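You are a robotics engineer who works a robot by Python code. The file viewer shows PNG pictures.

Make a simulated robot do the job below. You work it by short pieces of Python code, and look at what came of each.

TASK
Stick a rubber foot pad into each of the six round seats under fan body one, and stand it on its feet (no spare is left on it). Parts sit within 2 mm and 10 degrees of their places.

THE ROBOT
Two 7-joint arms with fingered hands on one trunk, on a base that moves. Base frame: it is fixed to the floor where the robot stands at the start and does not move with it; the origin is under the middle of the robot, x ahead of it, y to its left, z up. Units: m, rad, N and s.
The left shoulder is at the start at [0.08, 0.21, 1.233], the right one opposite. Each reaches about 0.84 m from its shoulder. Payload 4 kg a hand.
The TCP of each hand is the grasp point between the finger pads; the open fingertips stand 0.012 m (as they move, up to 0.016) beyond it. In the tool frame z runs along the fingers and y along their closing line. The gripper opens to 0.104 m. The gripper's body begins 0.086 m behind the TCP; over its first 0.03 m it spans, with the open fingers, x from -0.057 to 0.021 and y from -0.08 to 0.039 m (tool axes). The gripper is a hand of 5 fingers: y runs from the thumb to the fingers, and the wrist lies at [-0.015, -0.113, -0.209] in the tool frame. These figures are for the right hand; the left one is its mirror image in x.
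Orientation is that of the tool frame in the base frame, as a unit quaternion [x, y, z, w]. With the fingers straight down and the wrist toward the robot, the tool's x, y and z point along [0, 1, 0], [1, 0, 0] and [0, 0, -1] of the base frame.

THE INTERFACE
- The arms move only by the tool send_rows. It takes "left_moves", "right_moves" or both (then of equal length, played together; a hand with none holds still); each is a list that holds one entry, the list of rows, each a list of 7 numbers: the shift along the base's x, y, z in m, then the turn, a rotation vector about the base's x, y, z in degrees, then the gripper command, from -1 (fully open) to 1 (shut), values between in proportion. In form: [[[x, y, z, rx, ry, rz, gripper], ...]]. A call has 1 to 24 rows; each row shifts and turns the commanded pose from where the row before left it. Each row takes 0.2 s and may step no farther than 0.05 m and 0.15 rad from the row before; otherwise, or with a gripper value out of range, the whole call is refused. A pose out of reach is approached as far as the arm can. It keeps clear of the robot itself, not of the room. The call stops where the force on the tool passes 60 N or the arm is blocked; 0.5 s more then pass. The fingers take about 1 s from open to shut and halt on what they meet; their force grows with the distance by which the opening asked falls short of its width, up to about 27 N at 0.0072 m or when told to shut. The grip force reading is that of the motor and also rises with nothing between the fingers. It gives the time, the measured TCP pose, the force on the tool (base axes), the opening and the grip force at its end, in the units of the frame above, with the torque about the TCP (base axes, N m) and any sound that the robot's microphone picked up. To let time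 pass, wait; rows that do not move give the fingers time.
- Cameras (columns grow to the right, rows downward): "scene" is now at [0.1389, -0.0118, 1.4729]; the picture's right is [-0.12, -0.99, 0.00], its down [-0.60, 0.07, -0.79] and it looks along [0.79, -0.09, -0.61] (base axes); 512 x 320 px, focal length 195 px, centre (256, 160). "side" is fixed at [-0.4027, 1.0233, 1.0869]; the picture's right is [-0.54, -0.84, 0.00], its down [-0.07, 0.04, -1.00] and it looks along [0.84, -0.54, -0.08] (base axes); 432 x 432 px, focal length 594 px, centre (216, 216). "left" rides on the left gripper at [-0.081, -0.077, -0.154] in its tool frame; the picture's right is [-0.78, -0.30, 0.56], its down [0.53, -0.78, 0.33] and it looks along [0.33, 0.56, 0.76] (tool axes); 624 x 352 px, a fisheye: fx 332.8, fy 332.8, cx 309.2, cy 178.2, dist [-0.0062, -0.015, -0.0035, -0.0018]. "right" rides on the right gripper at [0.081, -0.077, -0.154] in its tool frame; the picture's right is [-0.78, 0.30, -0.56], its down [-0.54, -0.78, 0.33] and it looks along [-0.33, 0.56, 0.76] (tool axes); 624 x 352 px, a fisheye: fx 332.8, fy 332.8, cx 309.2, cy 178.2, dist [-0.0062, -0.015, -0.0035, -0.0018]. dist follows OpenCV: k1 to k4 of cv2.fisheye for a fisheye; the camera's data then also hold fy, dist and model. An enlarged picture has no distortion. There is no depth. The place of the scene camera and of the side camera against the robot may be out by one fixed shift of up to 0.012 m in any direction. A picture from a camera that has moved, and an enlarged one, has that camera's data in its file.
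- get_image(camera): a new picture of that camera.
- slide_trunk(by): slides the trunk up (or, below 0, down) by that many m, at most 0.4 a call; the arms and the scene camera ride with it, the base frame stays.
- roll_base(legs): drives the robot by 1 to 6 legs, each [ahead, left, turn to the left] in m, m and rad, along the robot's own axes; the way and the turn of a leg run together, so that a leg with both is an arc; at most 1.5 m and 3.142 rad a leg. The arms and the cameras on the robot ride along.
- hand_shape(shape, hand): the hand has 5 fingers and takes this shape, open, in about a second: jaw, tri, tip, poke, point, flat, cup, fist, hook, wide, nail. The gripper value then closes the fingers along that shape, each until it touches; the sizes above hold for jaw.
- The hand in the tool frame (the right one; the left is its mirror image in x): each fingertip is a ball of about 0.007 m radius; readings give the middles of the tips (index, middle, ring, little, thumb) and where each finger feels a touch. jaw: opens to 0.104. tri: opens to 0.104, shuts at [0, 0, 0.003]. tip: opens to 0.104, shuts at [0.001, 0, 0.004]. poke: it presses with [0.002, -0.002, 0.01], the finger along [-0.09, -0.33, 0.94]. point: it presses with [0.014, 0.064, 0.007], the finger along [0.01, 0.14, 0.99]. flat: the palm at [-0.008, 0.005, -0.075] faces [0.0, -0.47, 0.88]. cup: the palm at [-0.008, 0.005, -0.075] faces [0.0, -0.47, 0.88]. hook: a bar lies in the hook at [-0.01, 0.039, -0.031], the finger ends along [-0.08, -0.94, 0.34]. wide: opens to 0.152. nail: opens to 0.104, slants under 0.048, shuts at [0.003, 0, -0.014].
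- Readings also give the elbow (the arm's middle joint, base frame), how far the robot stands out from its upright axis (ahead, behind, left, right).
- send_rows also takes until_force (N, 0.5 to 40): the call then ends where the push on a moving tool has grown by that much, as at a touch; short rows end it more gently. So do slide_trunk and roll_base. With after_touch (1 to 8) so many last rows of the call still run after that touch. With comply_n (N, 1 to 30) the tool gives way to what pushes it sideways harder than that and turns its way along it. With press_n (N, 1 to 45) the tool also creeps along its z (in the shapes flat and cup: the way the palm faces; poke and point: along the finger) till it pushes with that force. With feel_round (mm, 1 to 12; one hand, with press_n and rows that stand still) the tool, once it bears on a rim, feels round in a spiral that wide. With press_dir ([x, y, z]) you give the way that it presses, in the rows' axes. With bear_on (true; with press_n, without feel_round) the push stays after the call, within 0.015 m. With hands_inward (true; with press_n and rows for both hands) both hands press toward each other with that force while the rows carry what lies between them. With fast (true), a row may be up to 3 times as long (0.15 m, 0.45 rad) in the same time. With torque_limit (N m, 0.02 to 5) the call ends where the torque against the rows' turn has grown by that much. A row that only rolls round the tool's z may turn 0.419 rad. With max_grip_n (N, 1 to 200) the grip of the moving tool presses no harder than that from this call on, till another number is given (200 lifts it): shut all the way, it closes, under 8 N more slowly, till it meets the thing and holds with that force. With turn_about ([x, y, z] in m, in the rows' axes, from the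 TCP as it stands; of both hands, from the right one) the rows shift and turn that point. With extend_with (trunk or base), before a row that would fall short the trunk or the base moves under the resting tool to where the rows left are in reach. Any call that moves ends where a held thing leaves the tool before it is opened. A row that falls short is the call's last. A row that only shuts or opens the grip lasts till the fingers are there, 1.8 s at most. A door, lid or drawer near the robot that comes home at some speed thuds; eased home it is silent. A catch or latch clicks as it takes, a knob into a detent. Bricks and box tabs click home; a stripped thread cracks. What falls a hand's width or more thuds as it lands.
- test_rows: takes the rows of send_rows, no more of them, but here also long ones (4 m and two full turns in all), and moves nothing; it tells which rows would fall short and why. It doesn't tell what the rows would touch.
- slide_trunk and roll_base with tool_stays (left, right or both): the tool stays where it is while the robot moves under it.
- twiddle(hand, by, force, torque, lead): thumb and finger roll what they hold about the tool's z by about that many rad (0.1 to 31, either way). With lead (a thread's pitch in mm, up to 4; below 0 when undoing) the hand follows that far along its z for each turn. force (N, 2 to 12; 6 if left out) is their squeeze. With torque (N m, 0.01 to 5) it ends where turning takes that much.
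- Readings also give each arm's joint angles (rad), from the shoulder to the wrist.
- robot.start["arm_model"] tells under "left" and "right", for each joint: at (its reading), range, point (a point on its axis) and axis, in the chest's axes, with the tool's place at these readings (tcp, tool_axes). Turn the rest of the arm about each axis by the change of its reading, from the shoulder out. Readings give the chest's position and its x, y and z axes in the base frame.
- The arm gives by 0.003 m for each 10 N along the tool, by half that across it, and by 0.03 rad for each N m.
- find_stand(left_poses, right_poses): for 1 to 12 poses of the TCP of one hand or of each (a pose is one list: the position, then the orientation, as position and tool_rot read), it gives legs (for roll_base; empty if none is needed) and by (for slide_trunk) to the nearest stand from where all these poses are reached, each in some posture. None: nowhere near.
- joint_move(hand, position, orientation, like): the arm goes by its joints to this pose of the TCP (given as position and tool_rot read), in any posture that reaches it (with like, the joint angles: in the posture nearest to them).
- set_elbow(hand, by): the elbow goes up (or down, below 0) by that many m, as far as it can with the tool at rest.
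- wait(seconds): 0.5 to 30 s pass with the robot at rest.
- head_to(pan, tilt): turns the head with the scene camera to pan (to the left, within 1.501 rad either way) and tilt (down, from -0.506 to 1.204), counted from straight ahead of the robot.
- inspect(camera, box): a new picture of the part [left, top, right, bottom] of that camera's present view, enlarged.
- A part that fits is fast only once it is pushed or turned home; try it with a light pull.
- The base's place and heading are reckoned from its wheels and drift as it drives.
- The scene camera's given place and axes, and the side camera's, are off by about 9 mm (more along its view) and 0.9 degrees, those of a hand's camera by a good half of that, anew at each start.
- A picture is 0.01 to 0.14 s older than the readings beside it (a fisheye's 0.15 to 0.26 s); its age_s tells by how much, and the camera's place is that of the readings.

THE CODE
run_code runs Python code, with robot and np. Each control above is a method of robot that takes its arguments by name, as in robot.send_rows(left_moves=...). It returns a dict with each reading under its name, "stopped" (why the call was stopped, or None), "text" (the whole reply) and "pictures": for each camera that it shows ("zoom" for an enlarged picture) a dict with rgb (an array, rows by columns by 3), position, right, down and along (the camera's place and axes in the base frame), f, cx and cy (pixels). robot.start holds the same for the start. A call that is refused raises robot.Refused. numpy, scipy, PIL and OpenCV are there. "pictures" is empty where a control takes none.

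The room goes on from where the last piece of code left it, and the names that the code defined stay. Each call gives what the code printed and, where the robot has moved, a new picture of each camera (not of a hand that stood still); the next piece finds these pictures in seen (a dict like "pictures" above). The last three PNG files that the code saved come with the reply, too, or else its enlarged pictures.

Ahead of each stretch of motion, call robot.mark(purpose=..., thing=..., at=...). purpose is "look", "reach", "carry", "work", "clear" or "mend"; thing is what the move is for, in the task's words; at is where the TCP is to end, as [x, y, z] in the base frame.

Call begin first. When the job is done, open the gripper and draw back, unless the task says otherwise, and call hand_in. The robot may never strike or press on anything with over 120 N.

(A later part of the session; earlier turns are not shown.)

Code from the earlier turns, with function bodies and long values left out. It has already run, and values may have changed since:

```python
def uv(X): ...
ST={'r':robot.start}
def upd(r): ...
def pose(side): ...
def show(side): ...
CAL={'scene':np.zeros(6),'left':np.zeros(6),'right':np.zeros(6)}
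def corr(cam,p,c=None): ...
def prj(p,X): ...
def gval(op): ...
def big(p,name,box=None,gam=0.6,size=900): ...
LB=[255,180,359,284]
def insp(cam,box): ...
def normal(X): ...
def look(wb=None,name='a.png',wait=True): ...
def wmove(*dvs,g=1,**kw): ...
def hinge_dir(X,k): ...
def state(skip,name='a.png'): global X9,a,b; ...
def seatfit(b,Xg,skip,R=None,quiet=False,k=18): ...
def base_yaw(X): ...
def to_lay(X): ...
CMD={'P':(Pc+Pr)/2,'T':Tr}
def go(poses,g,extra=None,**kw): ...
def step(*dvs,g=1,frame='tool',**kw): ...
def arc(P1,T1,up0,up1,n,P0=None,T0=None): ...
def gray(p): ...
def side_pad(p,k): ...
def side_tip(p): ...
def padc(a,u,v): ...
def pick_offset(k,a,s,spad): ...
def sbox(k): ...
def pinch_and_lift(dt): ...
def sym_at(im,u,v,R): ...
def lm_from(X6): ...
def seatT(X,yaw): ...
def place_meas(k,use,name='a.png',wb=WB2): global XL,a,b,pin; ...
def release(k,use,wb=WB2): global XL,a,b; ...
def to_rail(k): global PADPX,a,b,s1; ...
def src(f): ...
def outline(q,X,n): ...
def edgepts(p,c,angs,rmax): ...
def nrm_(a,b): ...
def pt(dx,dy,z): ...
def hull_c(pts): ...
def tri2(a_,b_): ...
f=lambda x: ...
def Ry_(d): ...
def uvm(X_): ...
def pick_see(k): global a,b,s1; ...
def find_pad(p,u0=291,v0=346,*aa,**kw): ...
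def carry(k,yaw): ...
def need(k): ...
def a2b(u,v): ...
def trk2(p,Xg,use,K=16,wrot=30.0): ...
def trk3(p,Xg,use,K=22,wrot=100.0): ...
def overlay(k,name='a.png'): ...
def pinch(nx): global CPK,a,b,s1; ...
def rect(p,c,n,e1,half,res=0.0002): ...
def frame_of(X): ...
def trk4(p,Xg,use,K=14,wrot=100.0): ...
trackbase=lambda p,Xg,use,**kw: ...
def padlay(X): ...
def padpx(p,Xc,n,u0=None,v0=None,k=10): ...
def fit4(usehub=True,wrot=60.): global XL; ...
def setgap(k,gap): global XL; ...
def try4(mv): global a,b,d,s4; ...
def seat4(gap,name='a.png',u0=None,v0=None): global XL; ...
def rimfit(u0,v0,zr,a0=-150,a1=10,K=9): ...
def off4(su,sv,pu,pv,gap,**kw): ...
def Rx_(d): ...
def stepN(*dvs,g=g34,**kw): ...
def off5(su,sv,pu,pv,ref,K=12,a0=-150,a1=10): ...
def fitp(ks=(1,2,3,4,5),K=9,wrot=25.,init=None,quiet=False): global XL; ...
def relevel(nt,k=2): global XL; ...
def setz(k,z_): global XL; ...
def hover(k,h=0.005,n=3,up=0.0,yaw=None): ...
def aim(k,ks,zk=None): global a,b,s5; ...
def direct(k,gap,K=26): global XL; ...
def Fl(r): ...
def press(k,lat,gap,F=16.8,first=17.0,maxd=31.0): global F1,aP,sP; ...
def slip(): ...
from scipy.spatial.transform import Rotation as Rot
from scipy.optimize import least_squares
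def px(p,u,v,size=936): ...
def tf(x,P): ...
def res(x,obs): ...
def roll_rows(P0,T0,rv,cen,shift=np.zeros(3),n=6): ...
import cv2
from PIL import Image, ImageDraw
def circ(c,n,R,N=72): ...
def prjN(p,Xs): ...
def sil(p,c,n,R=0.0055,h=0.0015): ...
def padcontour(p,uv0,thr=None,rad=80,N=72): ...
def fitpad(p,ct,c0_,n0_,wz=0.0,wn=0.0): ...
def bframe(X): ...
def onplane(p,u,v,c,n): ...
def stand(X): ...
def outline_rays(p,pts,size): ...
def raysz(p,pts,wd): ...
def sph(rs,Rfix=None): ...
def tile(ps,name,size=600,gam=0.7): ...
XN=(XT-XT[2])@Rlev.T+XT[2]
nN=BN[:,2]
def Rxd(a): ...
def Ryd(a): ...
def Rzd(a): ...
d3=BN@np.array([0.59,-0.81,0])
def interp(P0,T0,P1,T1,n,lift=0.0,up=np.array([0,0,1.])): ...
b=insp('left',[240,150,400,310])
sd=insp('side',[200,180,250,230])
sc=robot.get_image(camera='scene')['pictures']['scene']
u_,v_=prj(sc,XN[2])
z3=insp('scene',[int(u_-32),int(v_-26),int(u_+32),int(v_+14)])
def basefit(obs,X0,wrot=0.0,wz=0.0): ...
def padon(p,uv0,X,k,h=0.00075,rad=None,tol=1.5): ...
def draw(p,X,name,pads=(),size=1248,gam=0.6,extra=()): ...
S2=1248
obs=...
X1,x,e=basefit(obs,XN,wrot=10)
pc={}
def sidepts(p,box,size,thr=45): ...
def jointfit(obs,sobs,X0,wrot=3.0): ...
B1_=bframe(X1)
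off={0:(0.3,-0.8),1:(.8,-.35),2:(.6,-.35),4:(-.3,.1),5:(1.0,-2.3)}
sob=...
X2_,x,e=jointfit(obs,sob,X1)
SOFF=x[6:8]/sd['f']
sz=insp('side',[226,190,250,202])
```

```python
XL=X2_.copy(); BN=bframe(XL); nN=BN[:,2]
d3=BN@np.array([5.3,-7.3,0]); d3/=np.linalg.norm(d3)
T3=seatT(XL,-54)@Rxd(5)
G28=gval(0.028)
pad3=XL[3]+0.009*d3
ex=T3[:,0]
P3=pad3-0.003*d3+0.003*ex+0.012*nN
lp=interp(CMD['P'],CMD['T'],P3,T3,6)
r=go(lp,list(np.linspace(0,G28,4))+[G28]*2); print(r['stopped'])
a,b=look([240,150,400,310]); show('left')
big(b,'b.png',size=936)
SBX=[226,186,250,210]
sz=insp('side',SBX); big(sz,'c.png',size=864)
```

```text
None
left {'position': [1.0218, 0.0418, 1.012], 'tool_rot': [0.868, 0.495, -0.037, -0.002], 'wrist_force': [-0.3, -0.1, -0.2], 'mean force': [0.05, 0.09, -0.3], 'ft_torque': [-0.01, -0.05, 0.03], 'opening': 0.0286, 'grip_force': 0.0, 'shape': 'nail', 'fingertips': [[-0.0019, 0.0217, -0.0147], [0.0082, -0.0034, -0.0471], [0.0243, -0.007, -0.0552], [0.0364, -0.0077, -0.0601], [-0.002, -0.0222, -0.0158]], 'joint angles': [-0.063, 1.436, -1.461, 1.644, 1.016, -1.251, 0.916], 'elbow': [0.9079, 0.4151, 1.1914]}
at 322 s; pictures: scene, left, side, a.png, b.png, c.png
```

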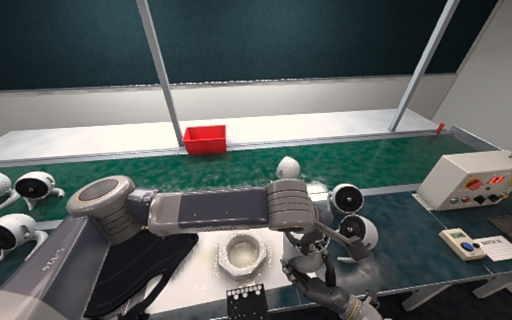

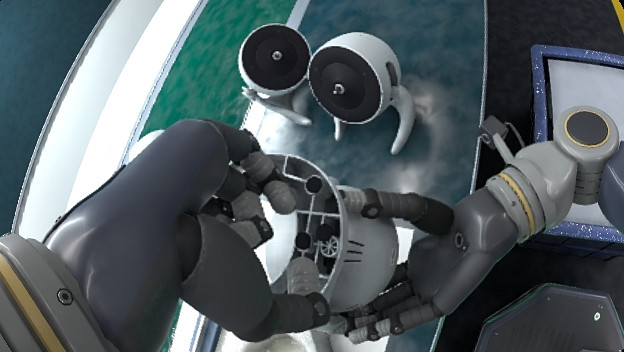

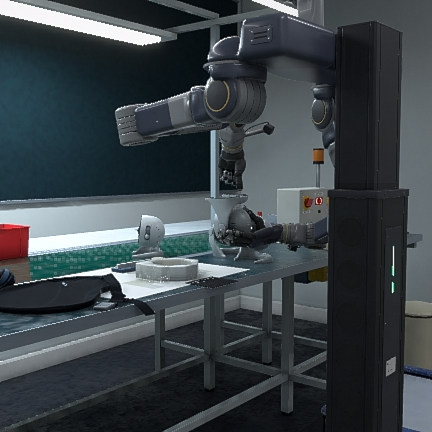

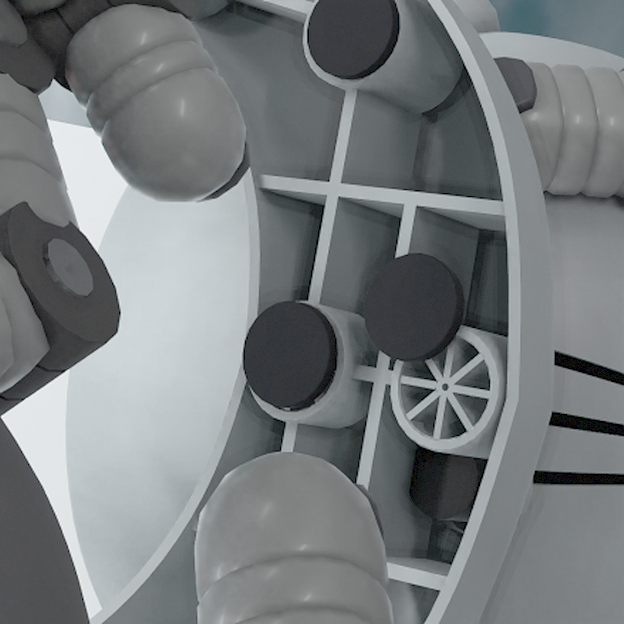

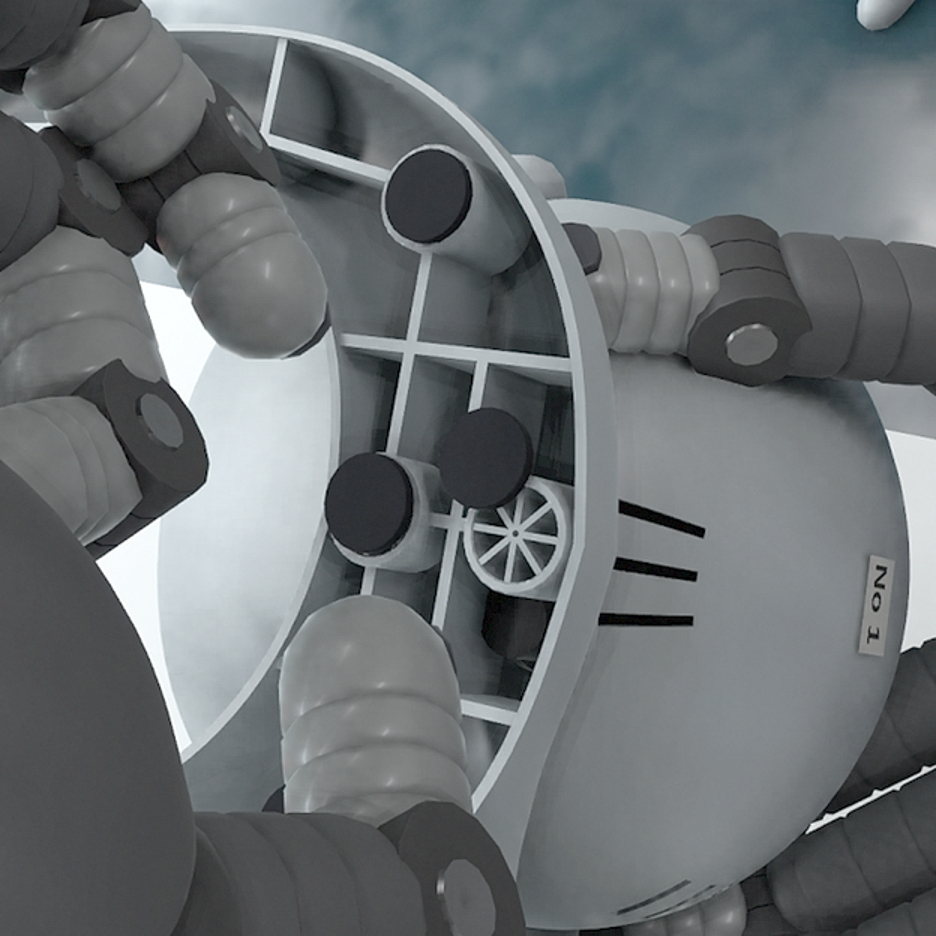

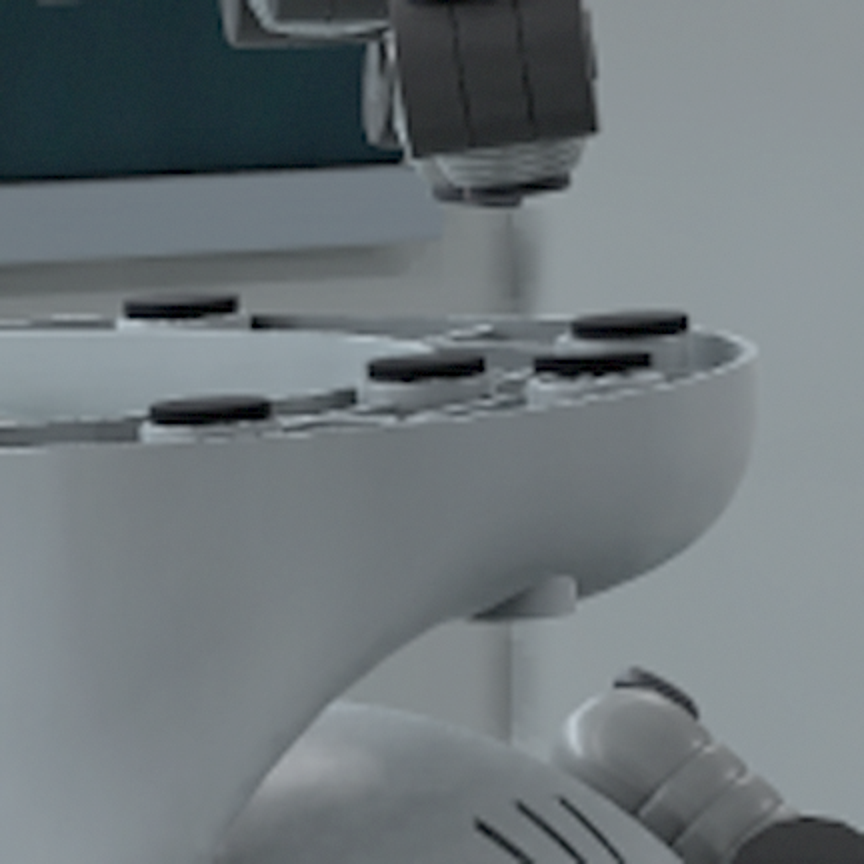

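```python
PL,TL=pose('left')
tips=np.array(ST['r']['left_fingertips'])
ib=PL+TL@tips[0]; tb=PL+TL@tips[4]
k_=864/sz['rgb'].shape[1]
print('sz f',sz['f']*k_)
for nm,X_ in (('index',ib),('thumb',tb),('seat3',XL[3]),('pad3',pad3),('seat2',XL[2])):
    print(nm,np.round((np.array(prj(sz,X_))+SOFF*sz['f']+.5)*k_), np.round(prj(a,X_)))
obs=[(a,3,(445,386),0),(a,7,(335,189),0),(a,9,(382,375),0),(b,3,px(b,515,534),0),(b,7,px(b,411,346),0),(b,8,px(b,268,137),0)]
X1,x,e=basefit(obs,XL,wrot=300); print(np.round(x[:3]*1e3,1),np.round(np.degrees(x[3:]),1),np.round(e,2))
print('seat 3 in tool',np.round((X1[3]-PL)@TL*1e3,1))
src(corr); src(insp); print(CAL)
```

```text
sz f 18990.6
index [555.  85.] [206. 113.]
thumb [588.  70.] [334. 526.]
seat3 [603. 377.] [442. 400.]
pad3 [596. 367.] [410. 321.]
seat2 [432. 376.] [293. 371.]
[ 0.7 -1.3 -0.5] [ 0.   0.  -0.1] [ 0.06  0.22  0.25 -0.05 -0.36 -0.23  0.23 -0.49  0.54  0.45 -0.8   0.13  0.04  0.18 -0.44 -0.  ]
seat 3 in tool [-3.4 -4.1 12.5]
corr ('cam', 'p', 'c', 'M', 'u_', '_', 'vt', 'M2', 'q') ('CAL', 'np', 'c_', 'astype', 'float', 'linalg', 'svd', 'Rot', 'from_rotvec', 'as_matrix', 'dict', 'update', 'array')
c CAL cam BINARY_SUBSCR c STORE_ c np . c_ p 'right' BINARY_SUBSCR p 'down' BINARY_SUBSCR p 'along' BINARY_SUBSCR BUILD_TUPLE BINARY_SUBSCR . astype float CALL STORE_ M np . linalg . svd M CALL STORE__STORE_ u_, _ STORE__ vt, u_ vt BINARY_OP @ STORE_ M M Rot . from_rotvec c 3 None CALL . as_matrix CALL BINARY_OP @ STORE_ M2 dict p CALL STORE__ q, q . update np . array p 'position' BINARY_SUBSCR CALL _ M, c None 3 BINARY_OP @ BINARY_OP + M2 None None BUILD_SLICE 0 BUILD_TUPLE BINARY_SUBSCR M2 None None BUILD_SLICE 1 BUILD_TUPLE BINARY_SUBSCR M2 None None BUILD_SLICE 2 BUILD_TUPLE BINARY_SUBSCR ('position', 'right', 'down', 'along')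 CALL_KW q RETURN_VALUE
insp ('cam', 'box') ('robot', 'inspect')
robot . inspect _ cam, box ('camera', 'box') CALL_KW 'pictures' BINARY_SUBSCR 'zoom' BINARY_SUBSCR RETURN_VALUE
{'scene': array([-0.0069,  0.0086, -0.0003, -0.0021,  0.0055,  0.0028]), 'left': array([ 0.0045, -0.0017, -0.0037, -0.0021, -0.0099, -0.0025]), 'right': array([-0.0006, -0.0025, -0.0091, -0.007 ,  0.0007,  0.0105]), 'side': array([-0.0009, -0.0037,  0.0016, -0.0036, -0.0056,  0.0099])}
at 322 s; pictures: none, as the robot has not moved
```

```python
def cinsp(cam,box): return corr(cam,insp(cam,box))
ac,bc,sdc,szc=corr('left',a),corr('left',b),corr('side',sd),corr('side',sz)
obs=[(ac,3,(445,386),0),(ac,7,(335,189),0),(ac,9,(382,375),0),(bc,3,px(b,515,534),0),(bc,7,px(b,411,346),0),(bc,8,px(b,268,137),0)]
n1=normal(XL); B1_=bframe(XL)
sob=[(sdc,XL[k]+B1_@np.r_[off[k],0.75]*1e-3,px(sd,*q,900)) for k,q in {0:(218,319),1:(558,313),2:(682,288),4:(798,262),5:(547,251)}.items()]
X1,x,e=jointfit(obs,sob,XL); print(np.round(x[:3]*1e3,1),np.round(np.degrees(x[3:6]),1),x[6:],np.round(e,1),np.round(uv(normal(X1)),3))
SOFF=x[6:8]/sd['f']
print('seat 3 in tool',np.round((X1[3]-PL)@TL*1e3,1))
B1_=bframe(X1); pad3=X1[3]+B1_@np.array([5.3,-7.3,0.15])*1e-3
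for nm,X_ in (('index',ib),('thumb',tb),('seat3',X1[3]),('pad3',pad3),('seat2',X1[2])):
    print(nm,np.round((np.array(prj(szc,X_))+SOFF*sz['f']+.5)*k_), np.round((np.array(prj(szc,X_))+.5)*k_),np.round(prj(ac,X_)))
```

```text
[-3.  -3.6  2.2] [ 0.5 -0.3  0.2] [14.223   6.6408] [-0.1  0.6  0.6 -0.2 -1.1 -0.3  0.2 -0.8  1.2  0.8 -0.9 -0.  -1.4  0.5  0.2 -0.2  0.2 -0.7  0.5  0.6  0.4 -0.1  0.  -0.   0. ] [0.002 0.061 0.998]
seat 3 in tool [-7.6 -6.1 10.4]
index [502. 106.] [450.  81.] [182. 123.]
thumb [536.  92.] [483.  67.] [300. 528.]
seat3 [606. 377.] [553. 352.] [445. 387.]
pad3 [598. 365.] [545. 341.] [412. 308.]
seat2 [434. 375.] [381. 351.] [296. 359.]
at 322 s; pictures: none, as the robot has not moved
```

```python
XL=X1.copy(); BN=bframe(XL); nN=BN[:,2]
d3=BN@np.array([5.3,-7.3,0]); d3/=np.linalg.norm(d3); e3=np.cross(nN,d3)
TF=np.c_[e3,d3,-nN]     # nudging frame: x sideways, y away from the seat, z down
def mv(*dvs,g=None,n=None,**kw):
    P_=CMD['P'].copy(); ps=[]
    for dv in dvs:
        P_=P_+TF@np.array(dv,float)*1e-3; ps.append((P_,CMD['T']))
    r=go(ps,GG if g is None else g,**kw)
    if r['stopped']: print('STOP',r['stopped'])
    return r
GG=G28
mv((-4,-0.7,3),(-4,-0.8,4),(-2.2,-0.5,3),(0,0,1))
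def view(box=None,sbx=None):
    global a,b,sz
    upd(robot.wait(seconds=0.5))
    a=cinsp('left',box or LB); big(a,'a.png',size=936,gam=0.55)
    sz=cinsp('side',sbx or SBX); big(sz,'c.png',size=864)
    r=ST['r']; print(r['left_position'],'F',r.get('left_mean force',r['left_wrist_force']),'op',r['left_opening'],'touch',r.get('left_touch'),'cmd err',np.round((pose('left')[0]-CMD['P'])@TF*1e3,1))
print([k for k in ST['r'].keys()])
view()
```

```text
['stopped', 'text', 'clock', 'left_position', 'left_tool_rot', 'left_wrist_force', 'left_ft_torque', 'left_opening', 'left_grip_force', 'left_shape', 'left_fingertips', 'left_joint angles', 'left_elbow', 'right_position', 'right_tool_rot', 'right_wrist_force', 'right_ft_torque', 'right_opening', 'right_grip_force', 'right_shape', 'right_fingertips', 'right_touch', 'right_joint angles', 'right_elbow', "left joints allow a turn about the tool's z of", 'trunk travel left (down, up)', 'robot x, y, heading', 'stands out', 'chest position', 'chest axes', 'head pan, tilt', 'pictures']
[1.0162, 0.0325, 1.0018] F [-0.06, 0.1, -0.52] op 0.0286 touch None cmd err [-0.3  1.8  0.1]
at 323 s; pictures: scene, left, side, a.png, c.png
```

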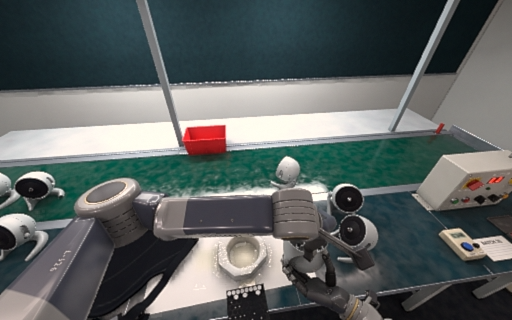

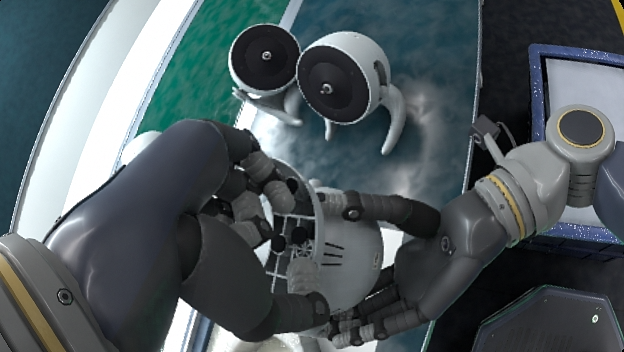

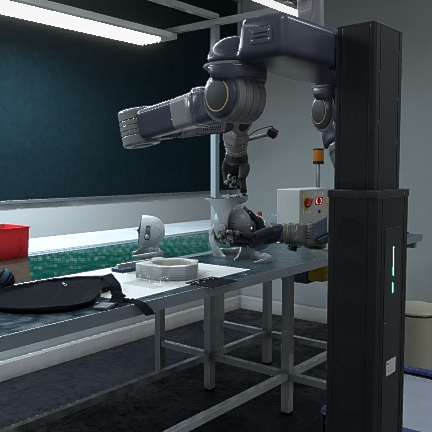

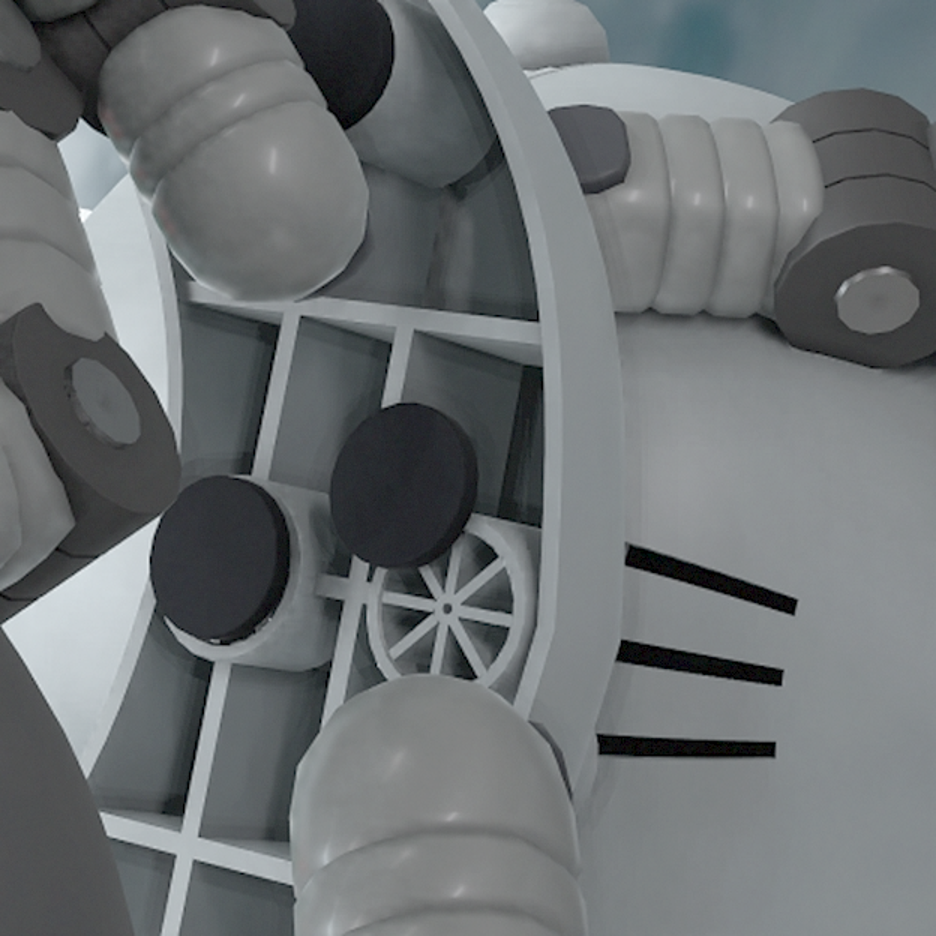

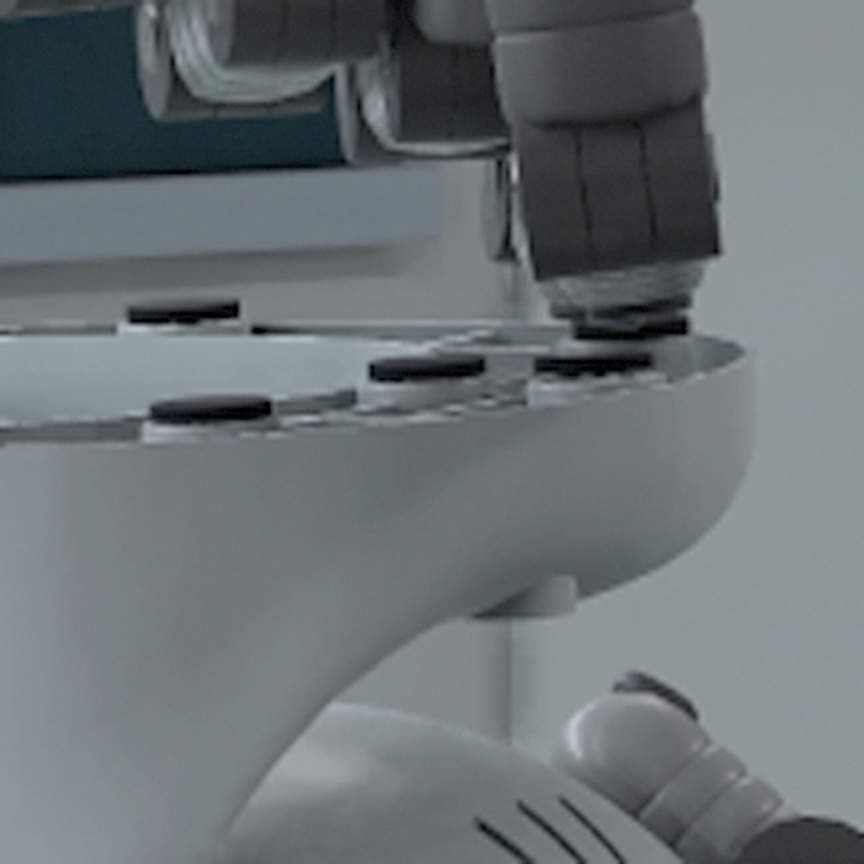

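```python
mv((0.3,-2.5,1.5),(0.2,-2.5,1.5))
view()
```

```text
[1.0098, 0.0362, 0.9982] F [-0.06, -0.04, -0.36] op 0.0286 touch None cmd err [-0.7 -0.8  0.4]
at 325 s; pictures: scene, left, side, a.png, c.png
```

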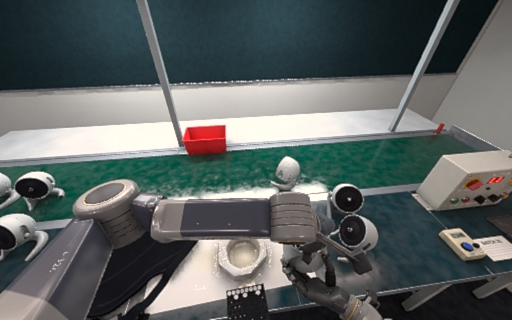

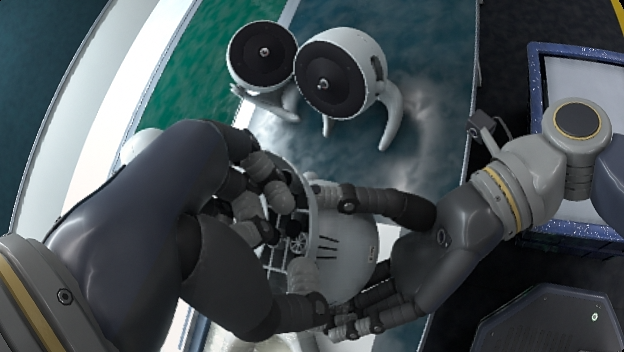

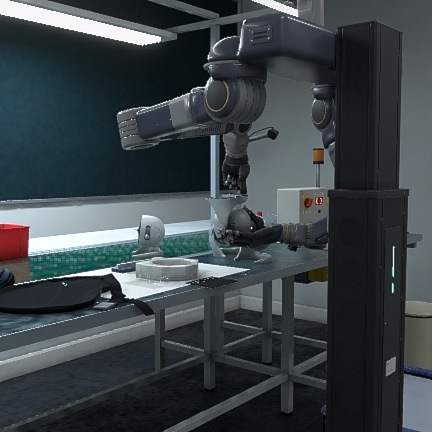

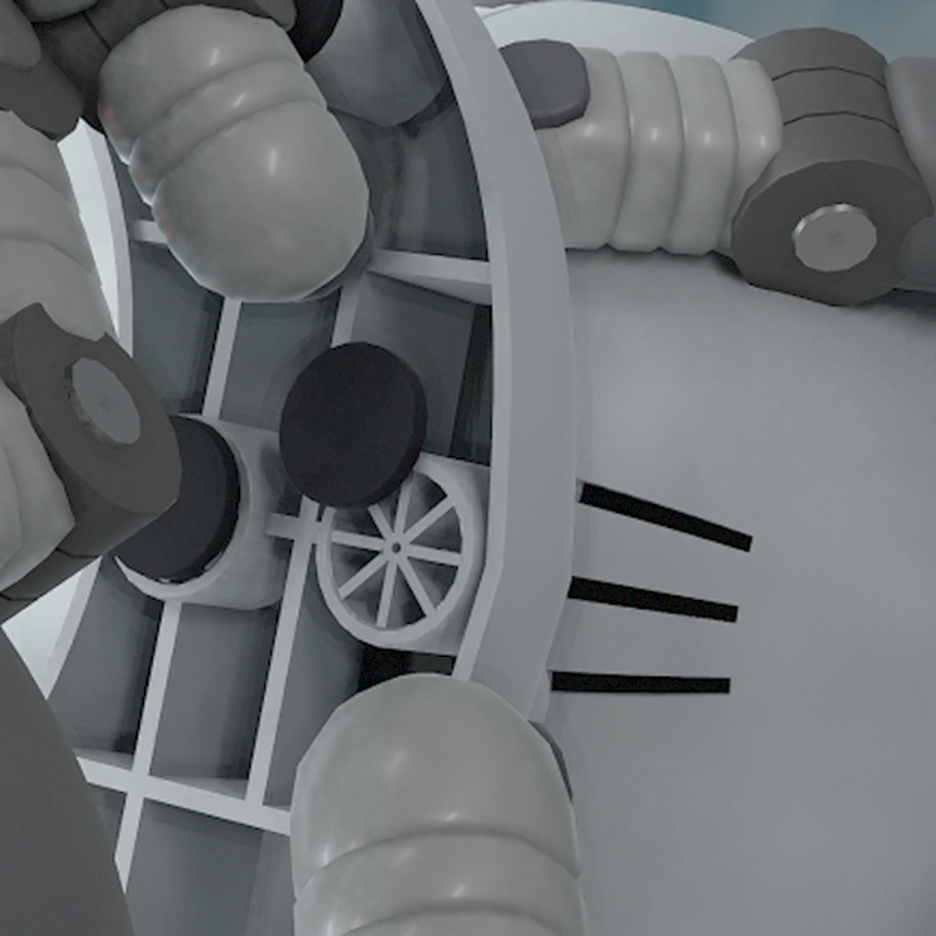

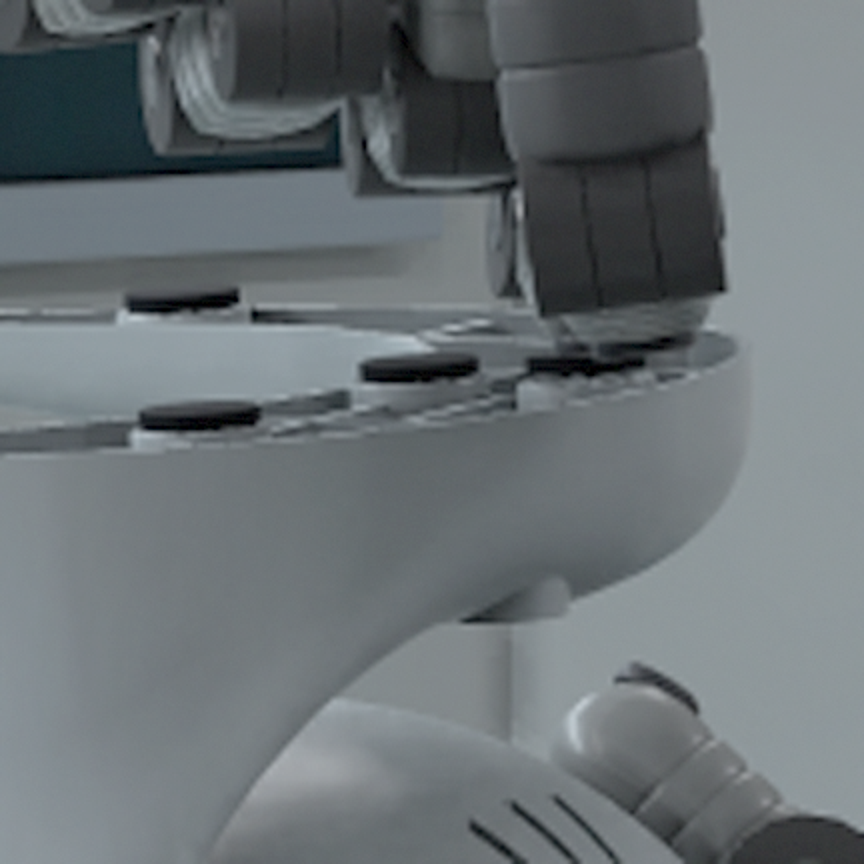

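```python
mv((0.3,-1.5,0),(0.3,-2,0),(0,-2,0),(0,-1.5,0),until_force=2.5)
view(); print(ST['r']['right_position'],ST['r']['right_tool_rot'])
```

```text
[1.0039, 0.0388, 0.997] F [0.44, 0.04, 0.88] op 0.028 touch [[-0.0001, 0.0183, -0.0075], None, None, None, None] cmd err [-2.  -0.2  1.3]
[1.038, 0.047, 0.9325] [-0.322, 0.31, -0.115, 0.887]
at 327 s; pictures: scene, left, side, a.png, c.png
```

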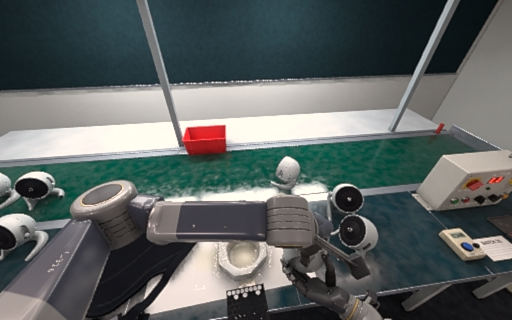

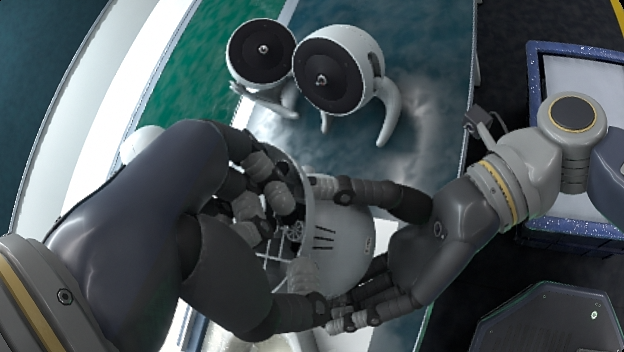

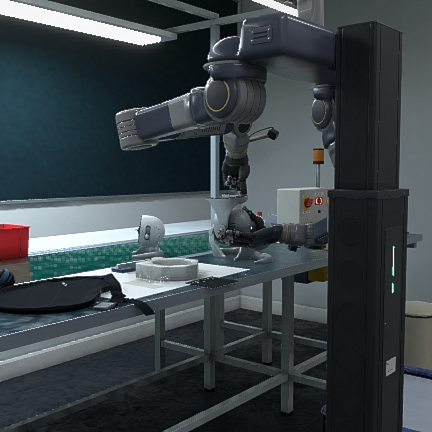

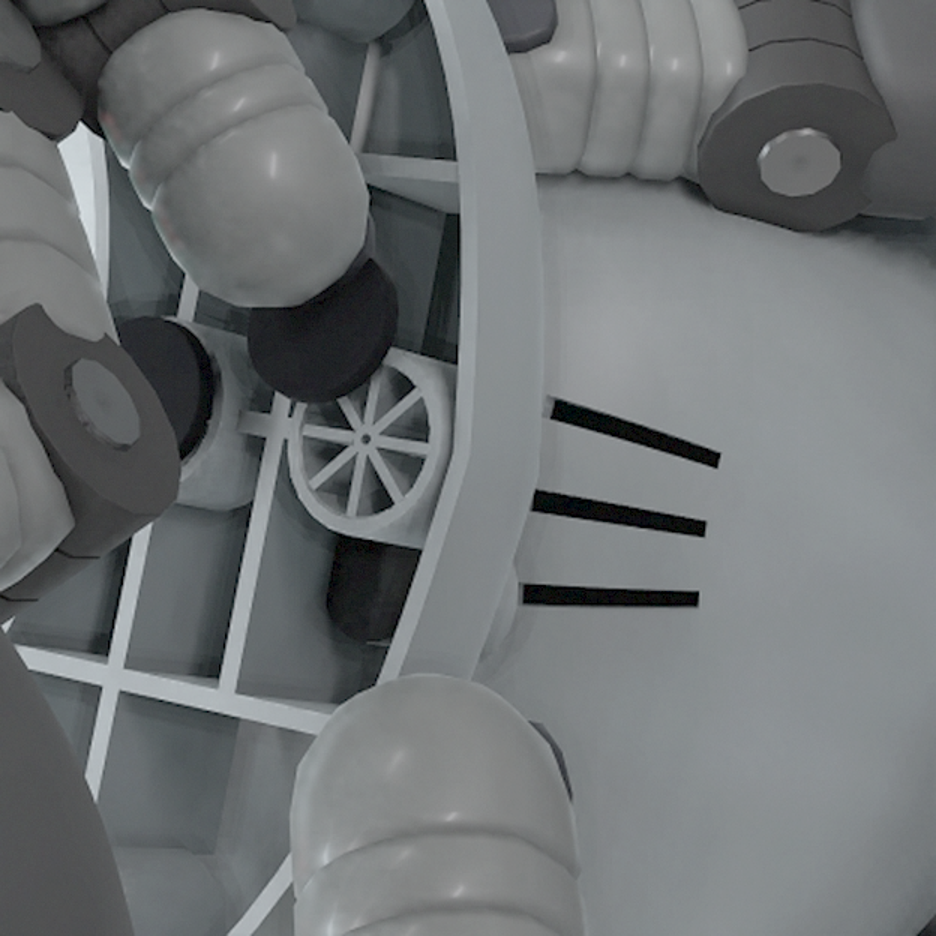

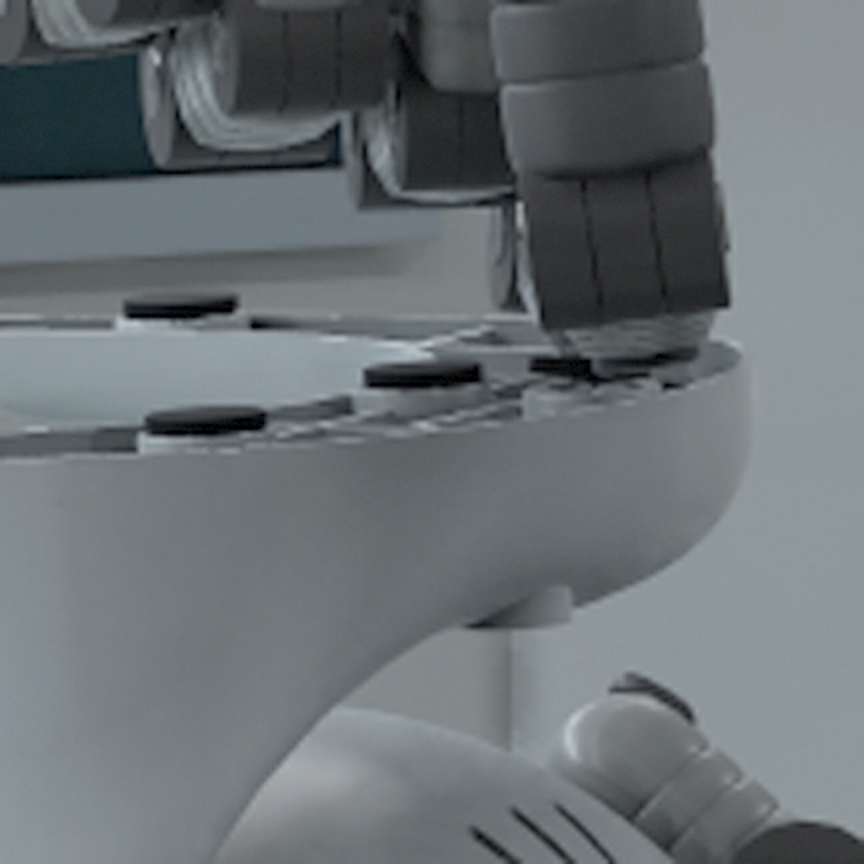

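```python
mv((0.5,1.5,-1.0),(0.7,3,0),(0.6,2,0.5))
mv((0,0,0.8),(0,0,0.8),(0,0,0.8),(0,0,0.8),(0,0,0.8),until_force=1.0)
view()
```

```text
STOPPED: stopped in row 4 (left hand): the force on the tool changed by as much as was asked; the commanded pose now lies on the row's line, as far along as the tool got
STOP stopped in row 4 (left hand): the force on the tool changed by as much as was asked; the commanded pose now lies on the row's line, as far along as the tool got
[1.0116, 0.0387, 0.9976] F [-0.06, 0.4, 0.62] op 0.028 touch [[-0.0048, 0.0233, -0.0068], None, None, None, None] cmd err [ 0.   0.1 -0.2]
at 330 s; pictures: scene, left, side, a.png, c.png
```

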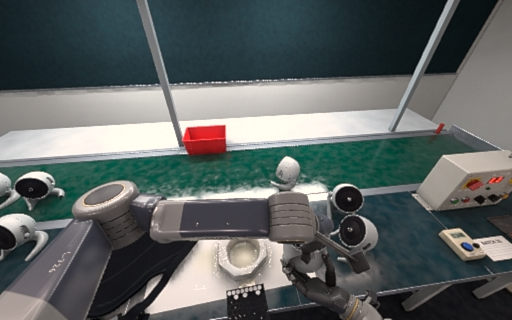

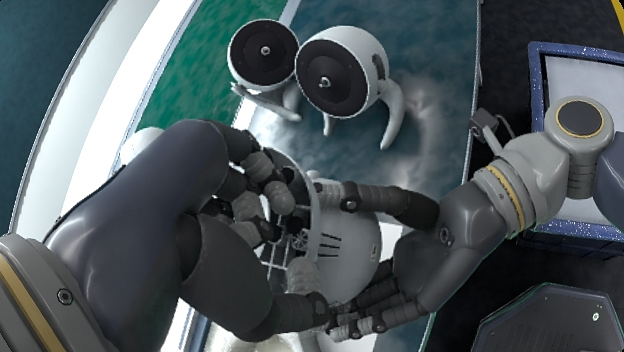

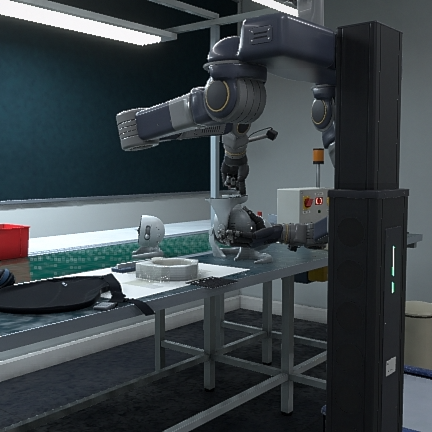

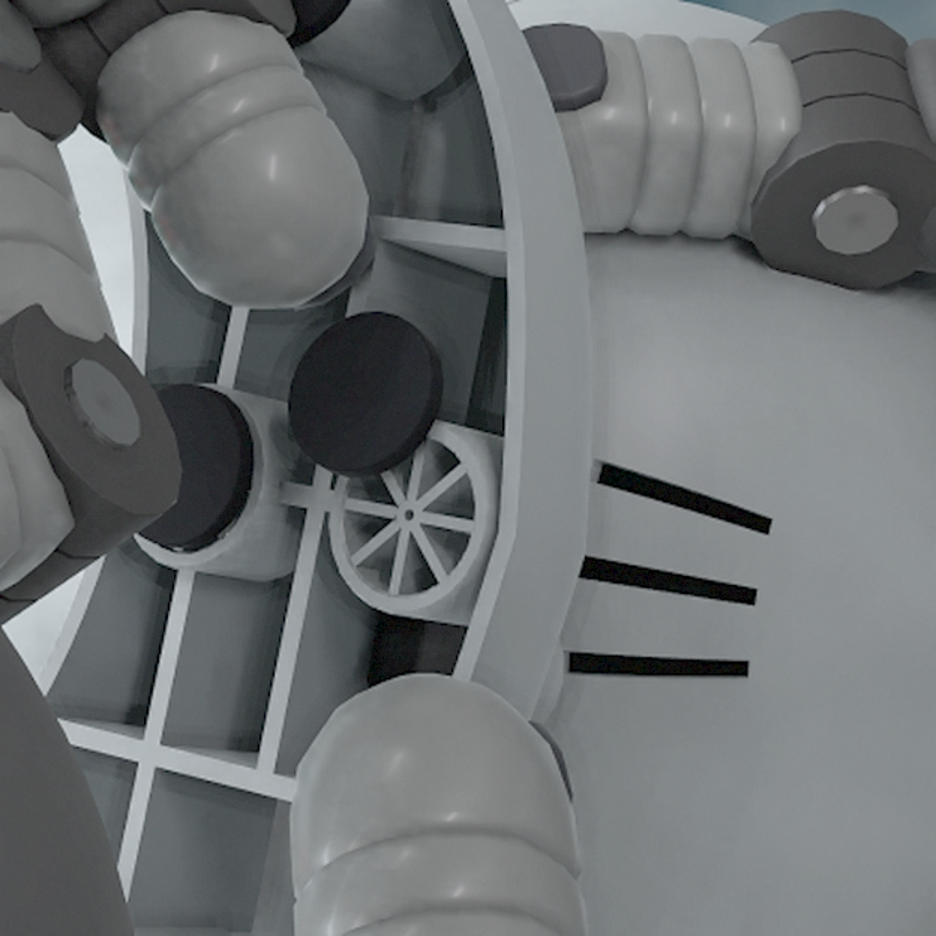

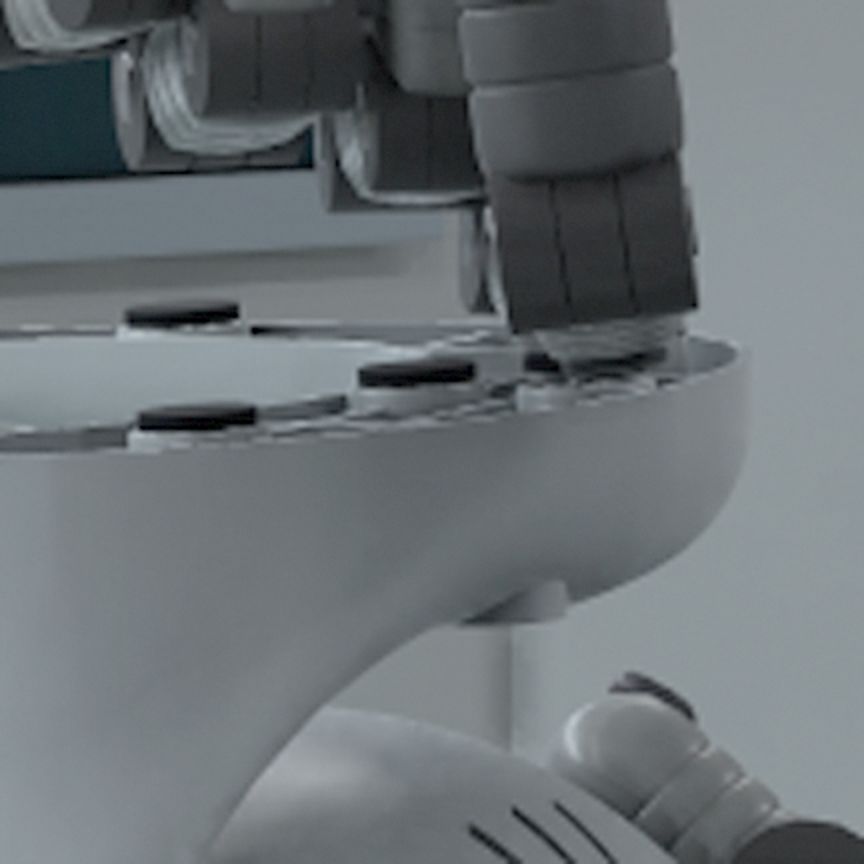

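```python
G34=gval(0.034); GG=G34
NE=np.array([-1.9,15.5,-7.9])*1e-3
Pn=CMD['P']+CMD['T']@NE
Tn=CMD['T']@Rxd(-14)
ps=[]
for f,(dx,dy,dz) in zip((0.1,0.4,0.75,1.0),((0,0,-1.0),(-0.3,0,-1.5),(-0.6,-0.5,-1.5),(-0.8,-1.0,-1.2))):
    T_=CMD['T']@Rxd(-14*f); ps.append((Pn+TF@np.array([dx,dy,dz])*1e-3-T_@NE,T_))
r=go(ps,G34); print(r['stopped'])
view(); show('left')
```

```text
None
[1.0108, 0.0357, 0.9942] F [0.12, -0.27, -0.11] op 0.0341 touch None cmd err [-1.9 -0.3  0.9]
left {'position': [1.0108, 0.0357, 0.9942], 'tool_rot': [0.863, 0.495, 0.021, 0.102], 'wrist_force': [-1.2, -0.2, -0.2], 'mean force': [0.12, -0.27, -0.11], 'ft_torque': [0.01, -0.01, -0.02], 'opening': 0.0341, 'grip_force': 0.1, 'shape': 'nail', 'fingertips': [[-0.0027, 0.024, -0.0136], [0.0082, -0.0034, -0.0471], [0.0243, -0.007, -0.0552], [0.0364, -0.0077, -0.0601], [-0.0021, -0.0252, -0.0144]], 'joint angles': [0.017, 1.299, -1.571, 1.84, 0.599, -1.148, 1.129], 'elbow': [0.8916, 0.4336, 1.1497]}
at 331 s; pictures: scene, left, side, a.png, c.png
```

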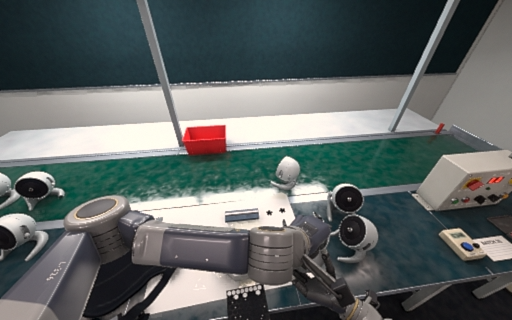

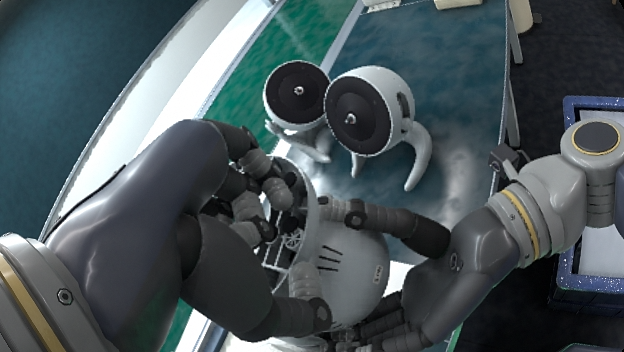

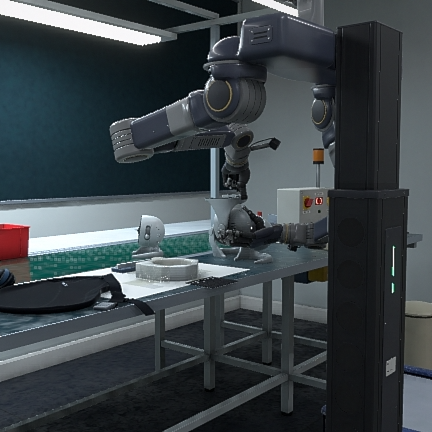

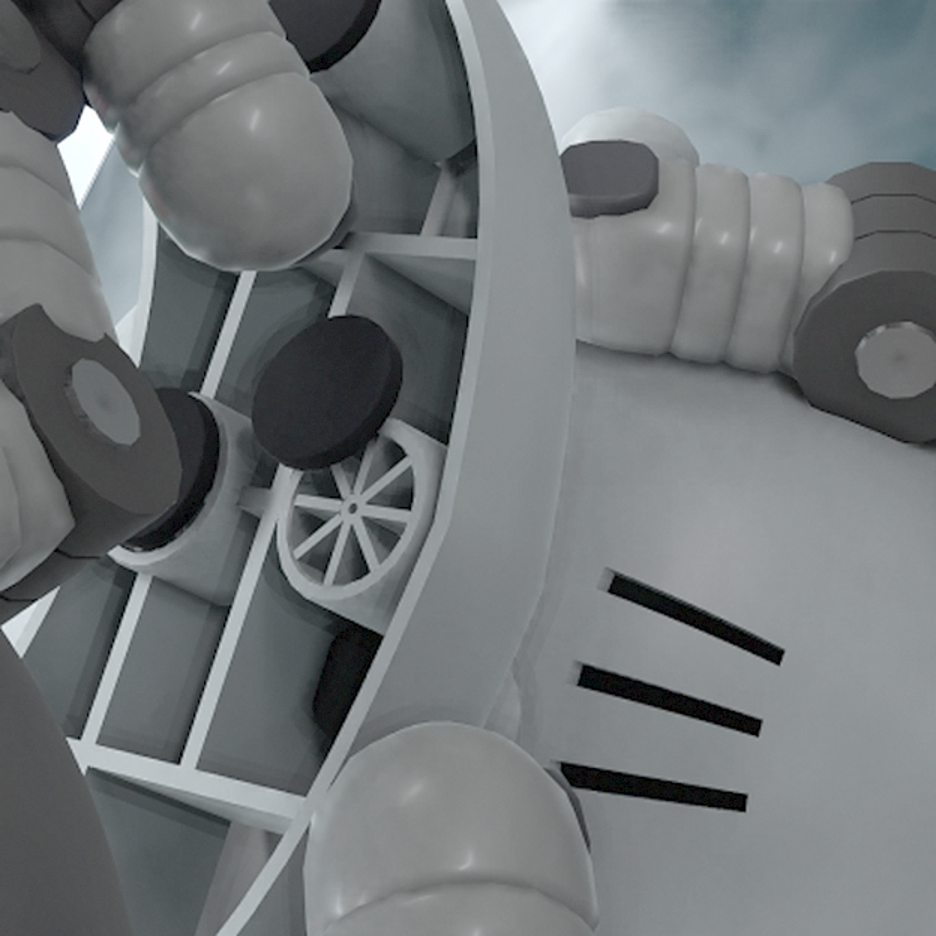

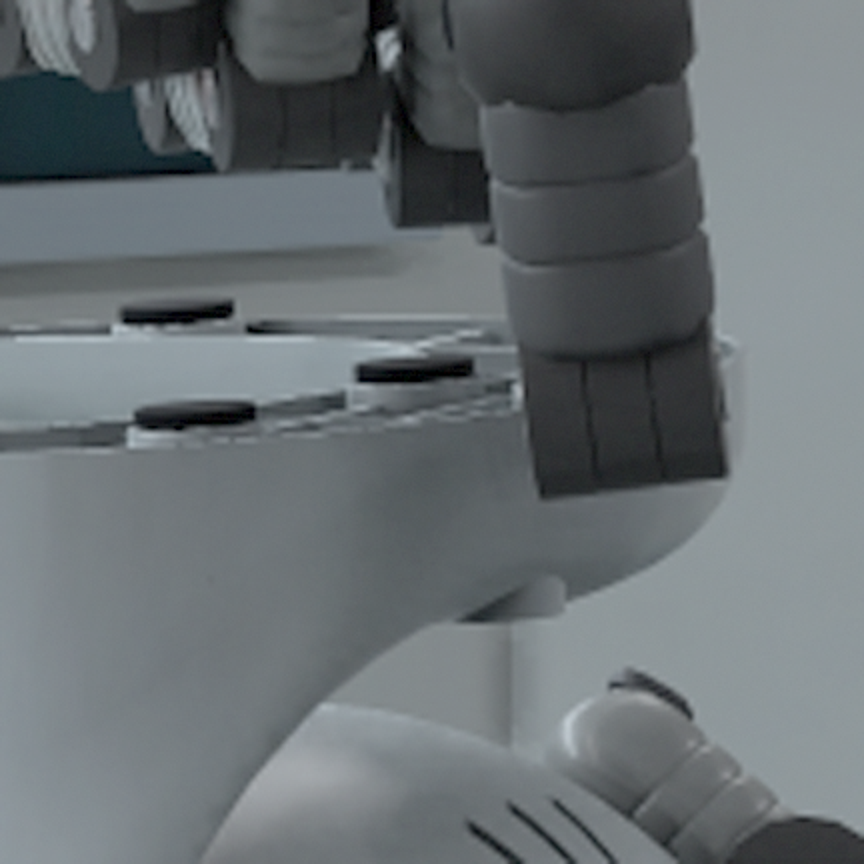

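```python
mv((0.4,-0.3,0.8),(0.4,-0.3,0.8),(0.2,0,0.8),(0,0,0.8),(0,0,0.8),(0,0,0.8),until_force=0.9)
view()
def intool(p,q,hgt,ref,size=936):
    """base-plane point seen at pixel q, hgt mm above the touch point ref (tool frame); gives its place from ref in the nudging frame, mm"""
    PL,TL=pose('left'); R0=PL+TL@np.array(ref)
    X_=onplane(p,*px(p,*q,size),R0+nN*hgt*1e-3,nN)
    return np.round((X_-R0)@TF*1e3,1)
```

```text
STOPPED: stopped in row 4 (left hand): the force on the tool changed by as much as was asked; the commanded pose now lies on the row's line, as far along as the tool got
STOP stopped in row 4 (left hand): the force on the tool changed by as much as was asked; the commanded pose now lies on the row's line, as far along as the tool got
[1.0133, 0.0374, 0.9921] F [0.09, 0.03, 0.39] op 0.0341 touch [[-0.0052, 0.0207, -0.0064], None, None, None, None] cmd err [0. 0. 0.]
at 333 s; pictures: scene, side, a.png, c.png
```

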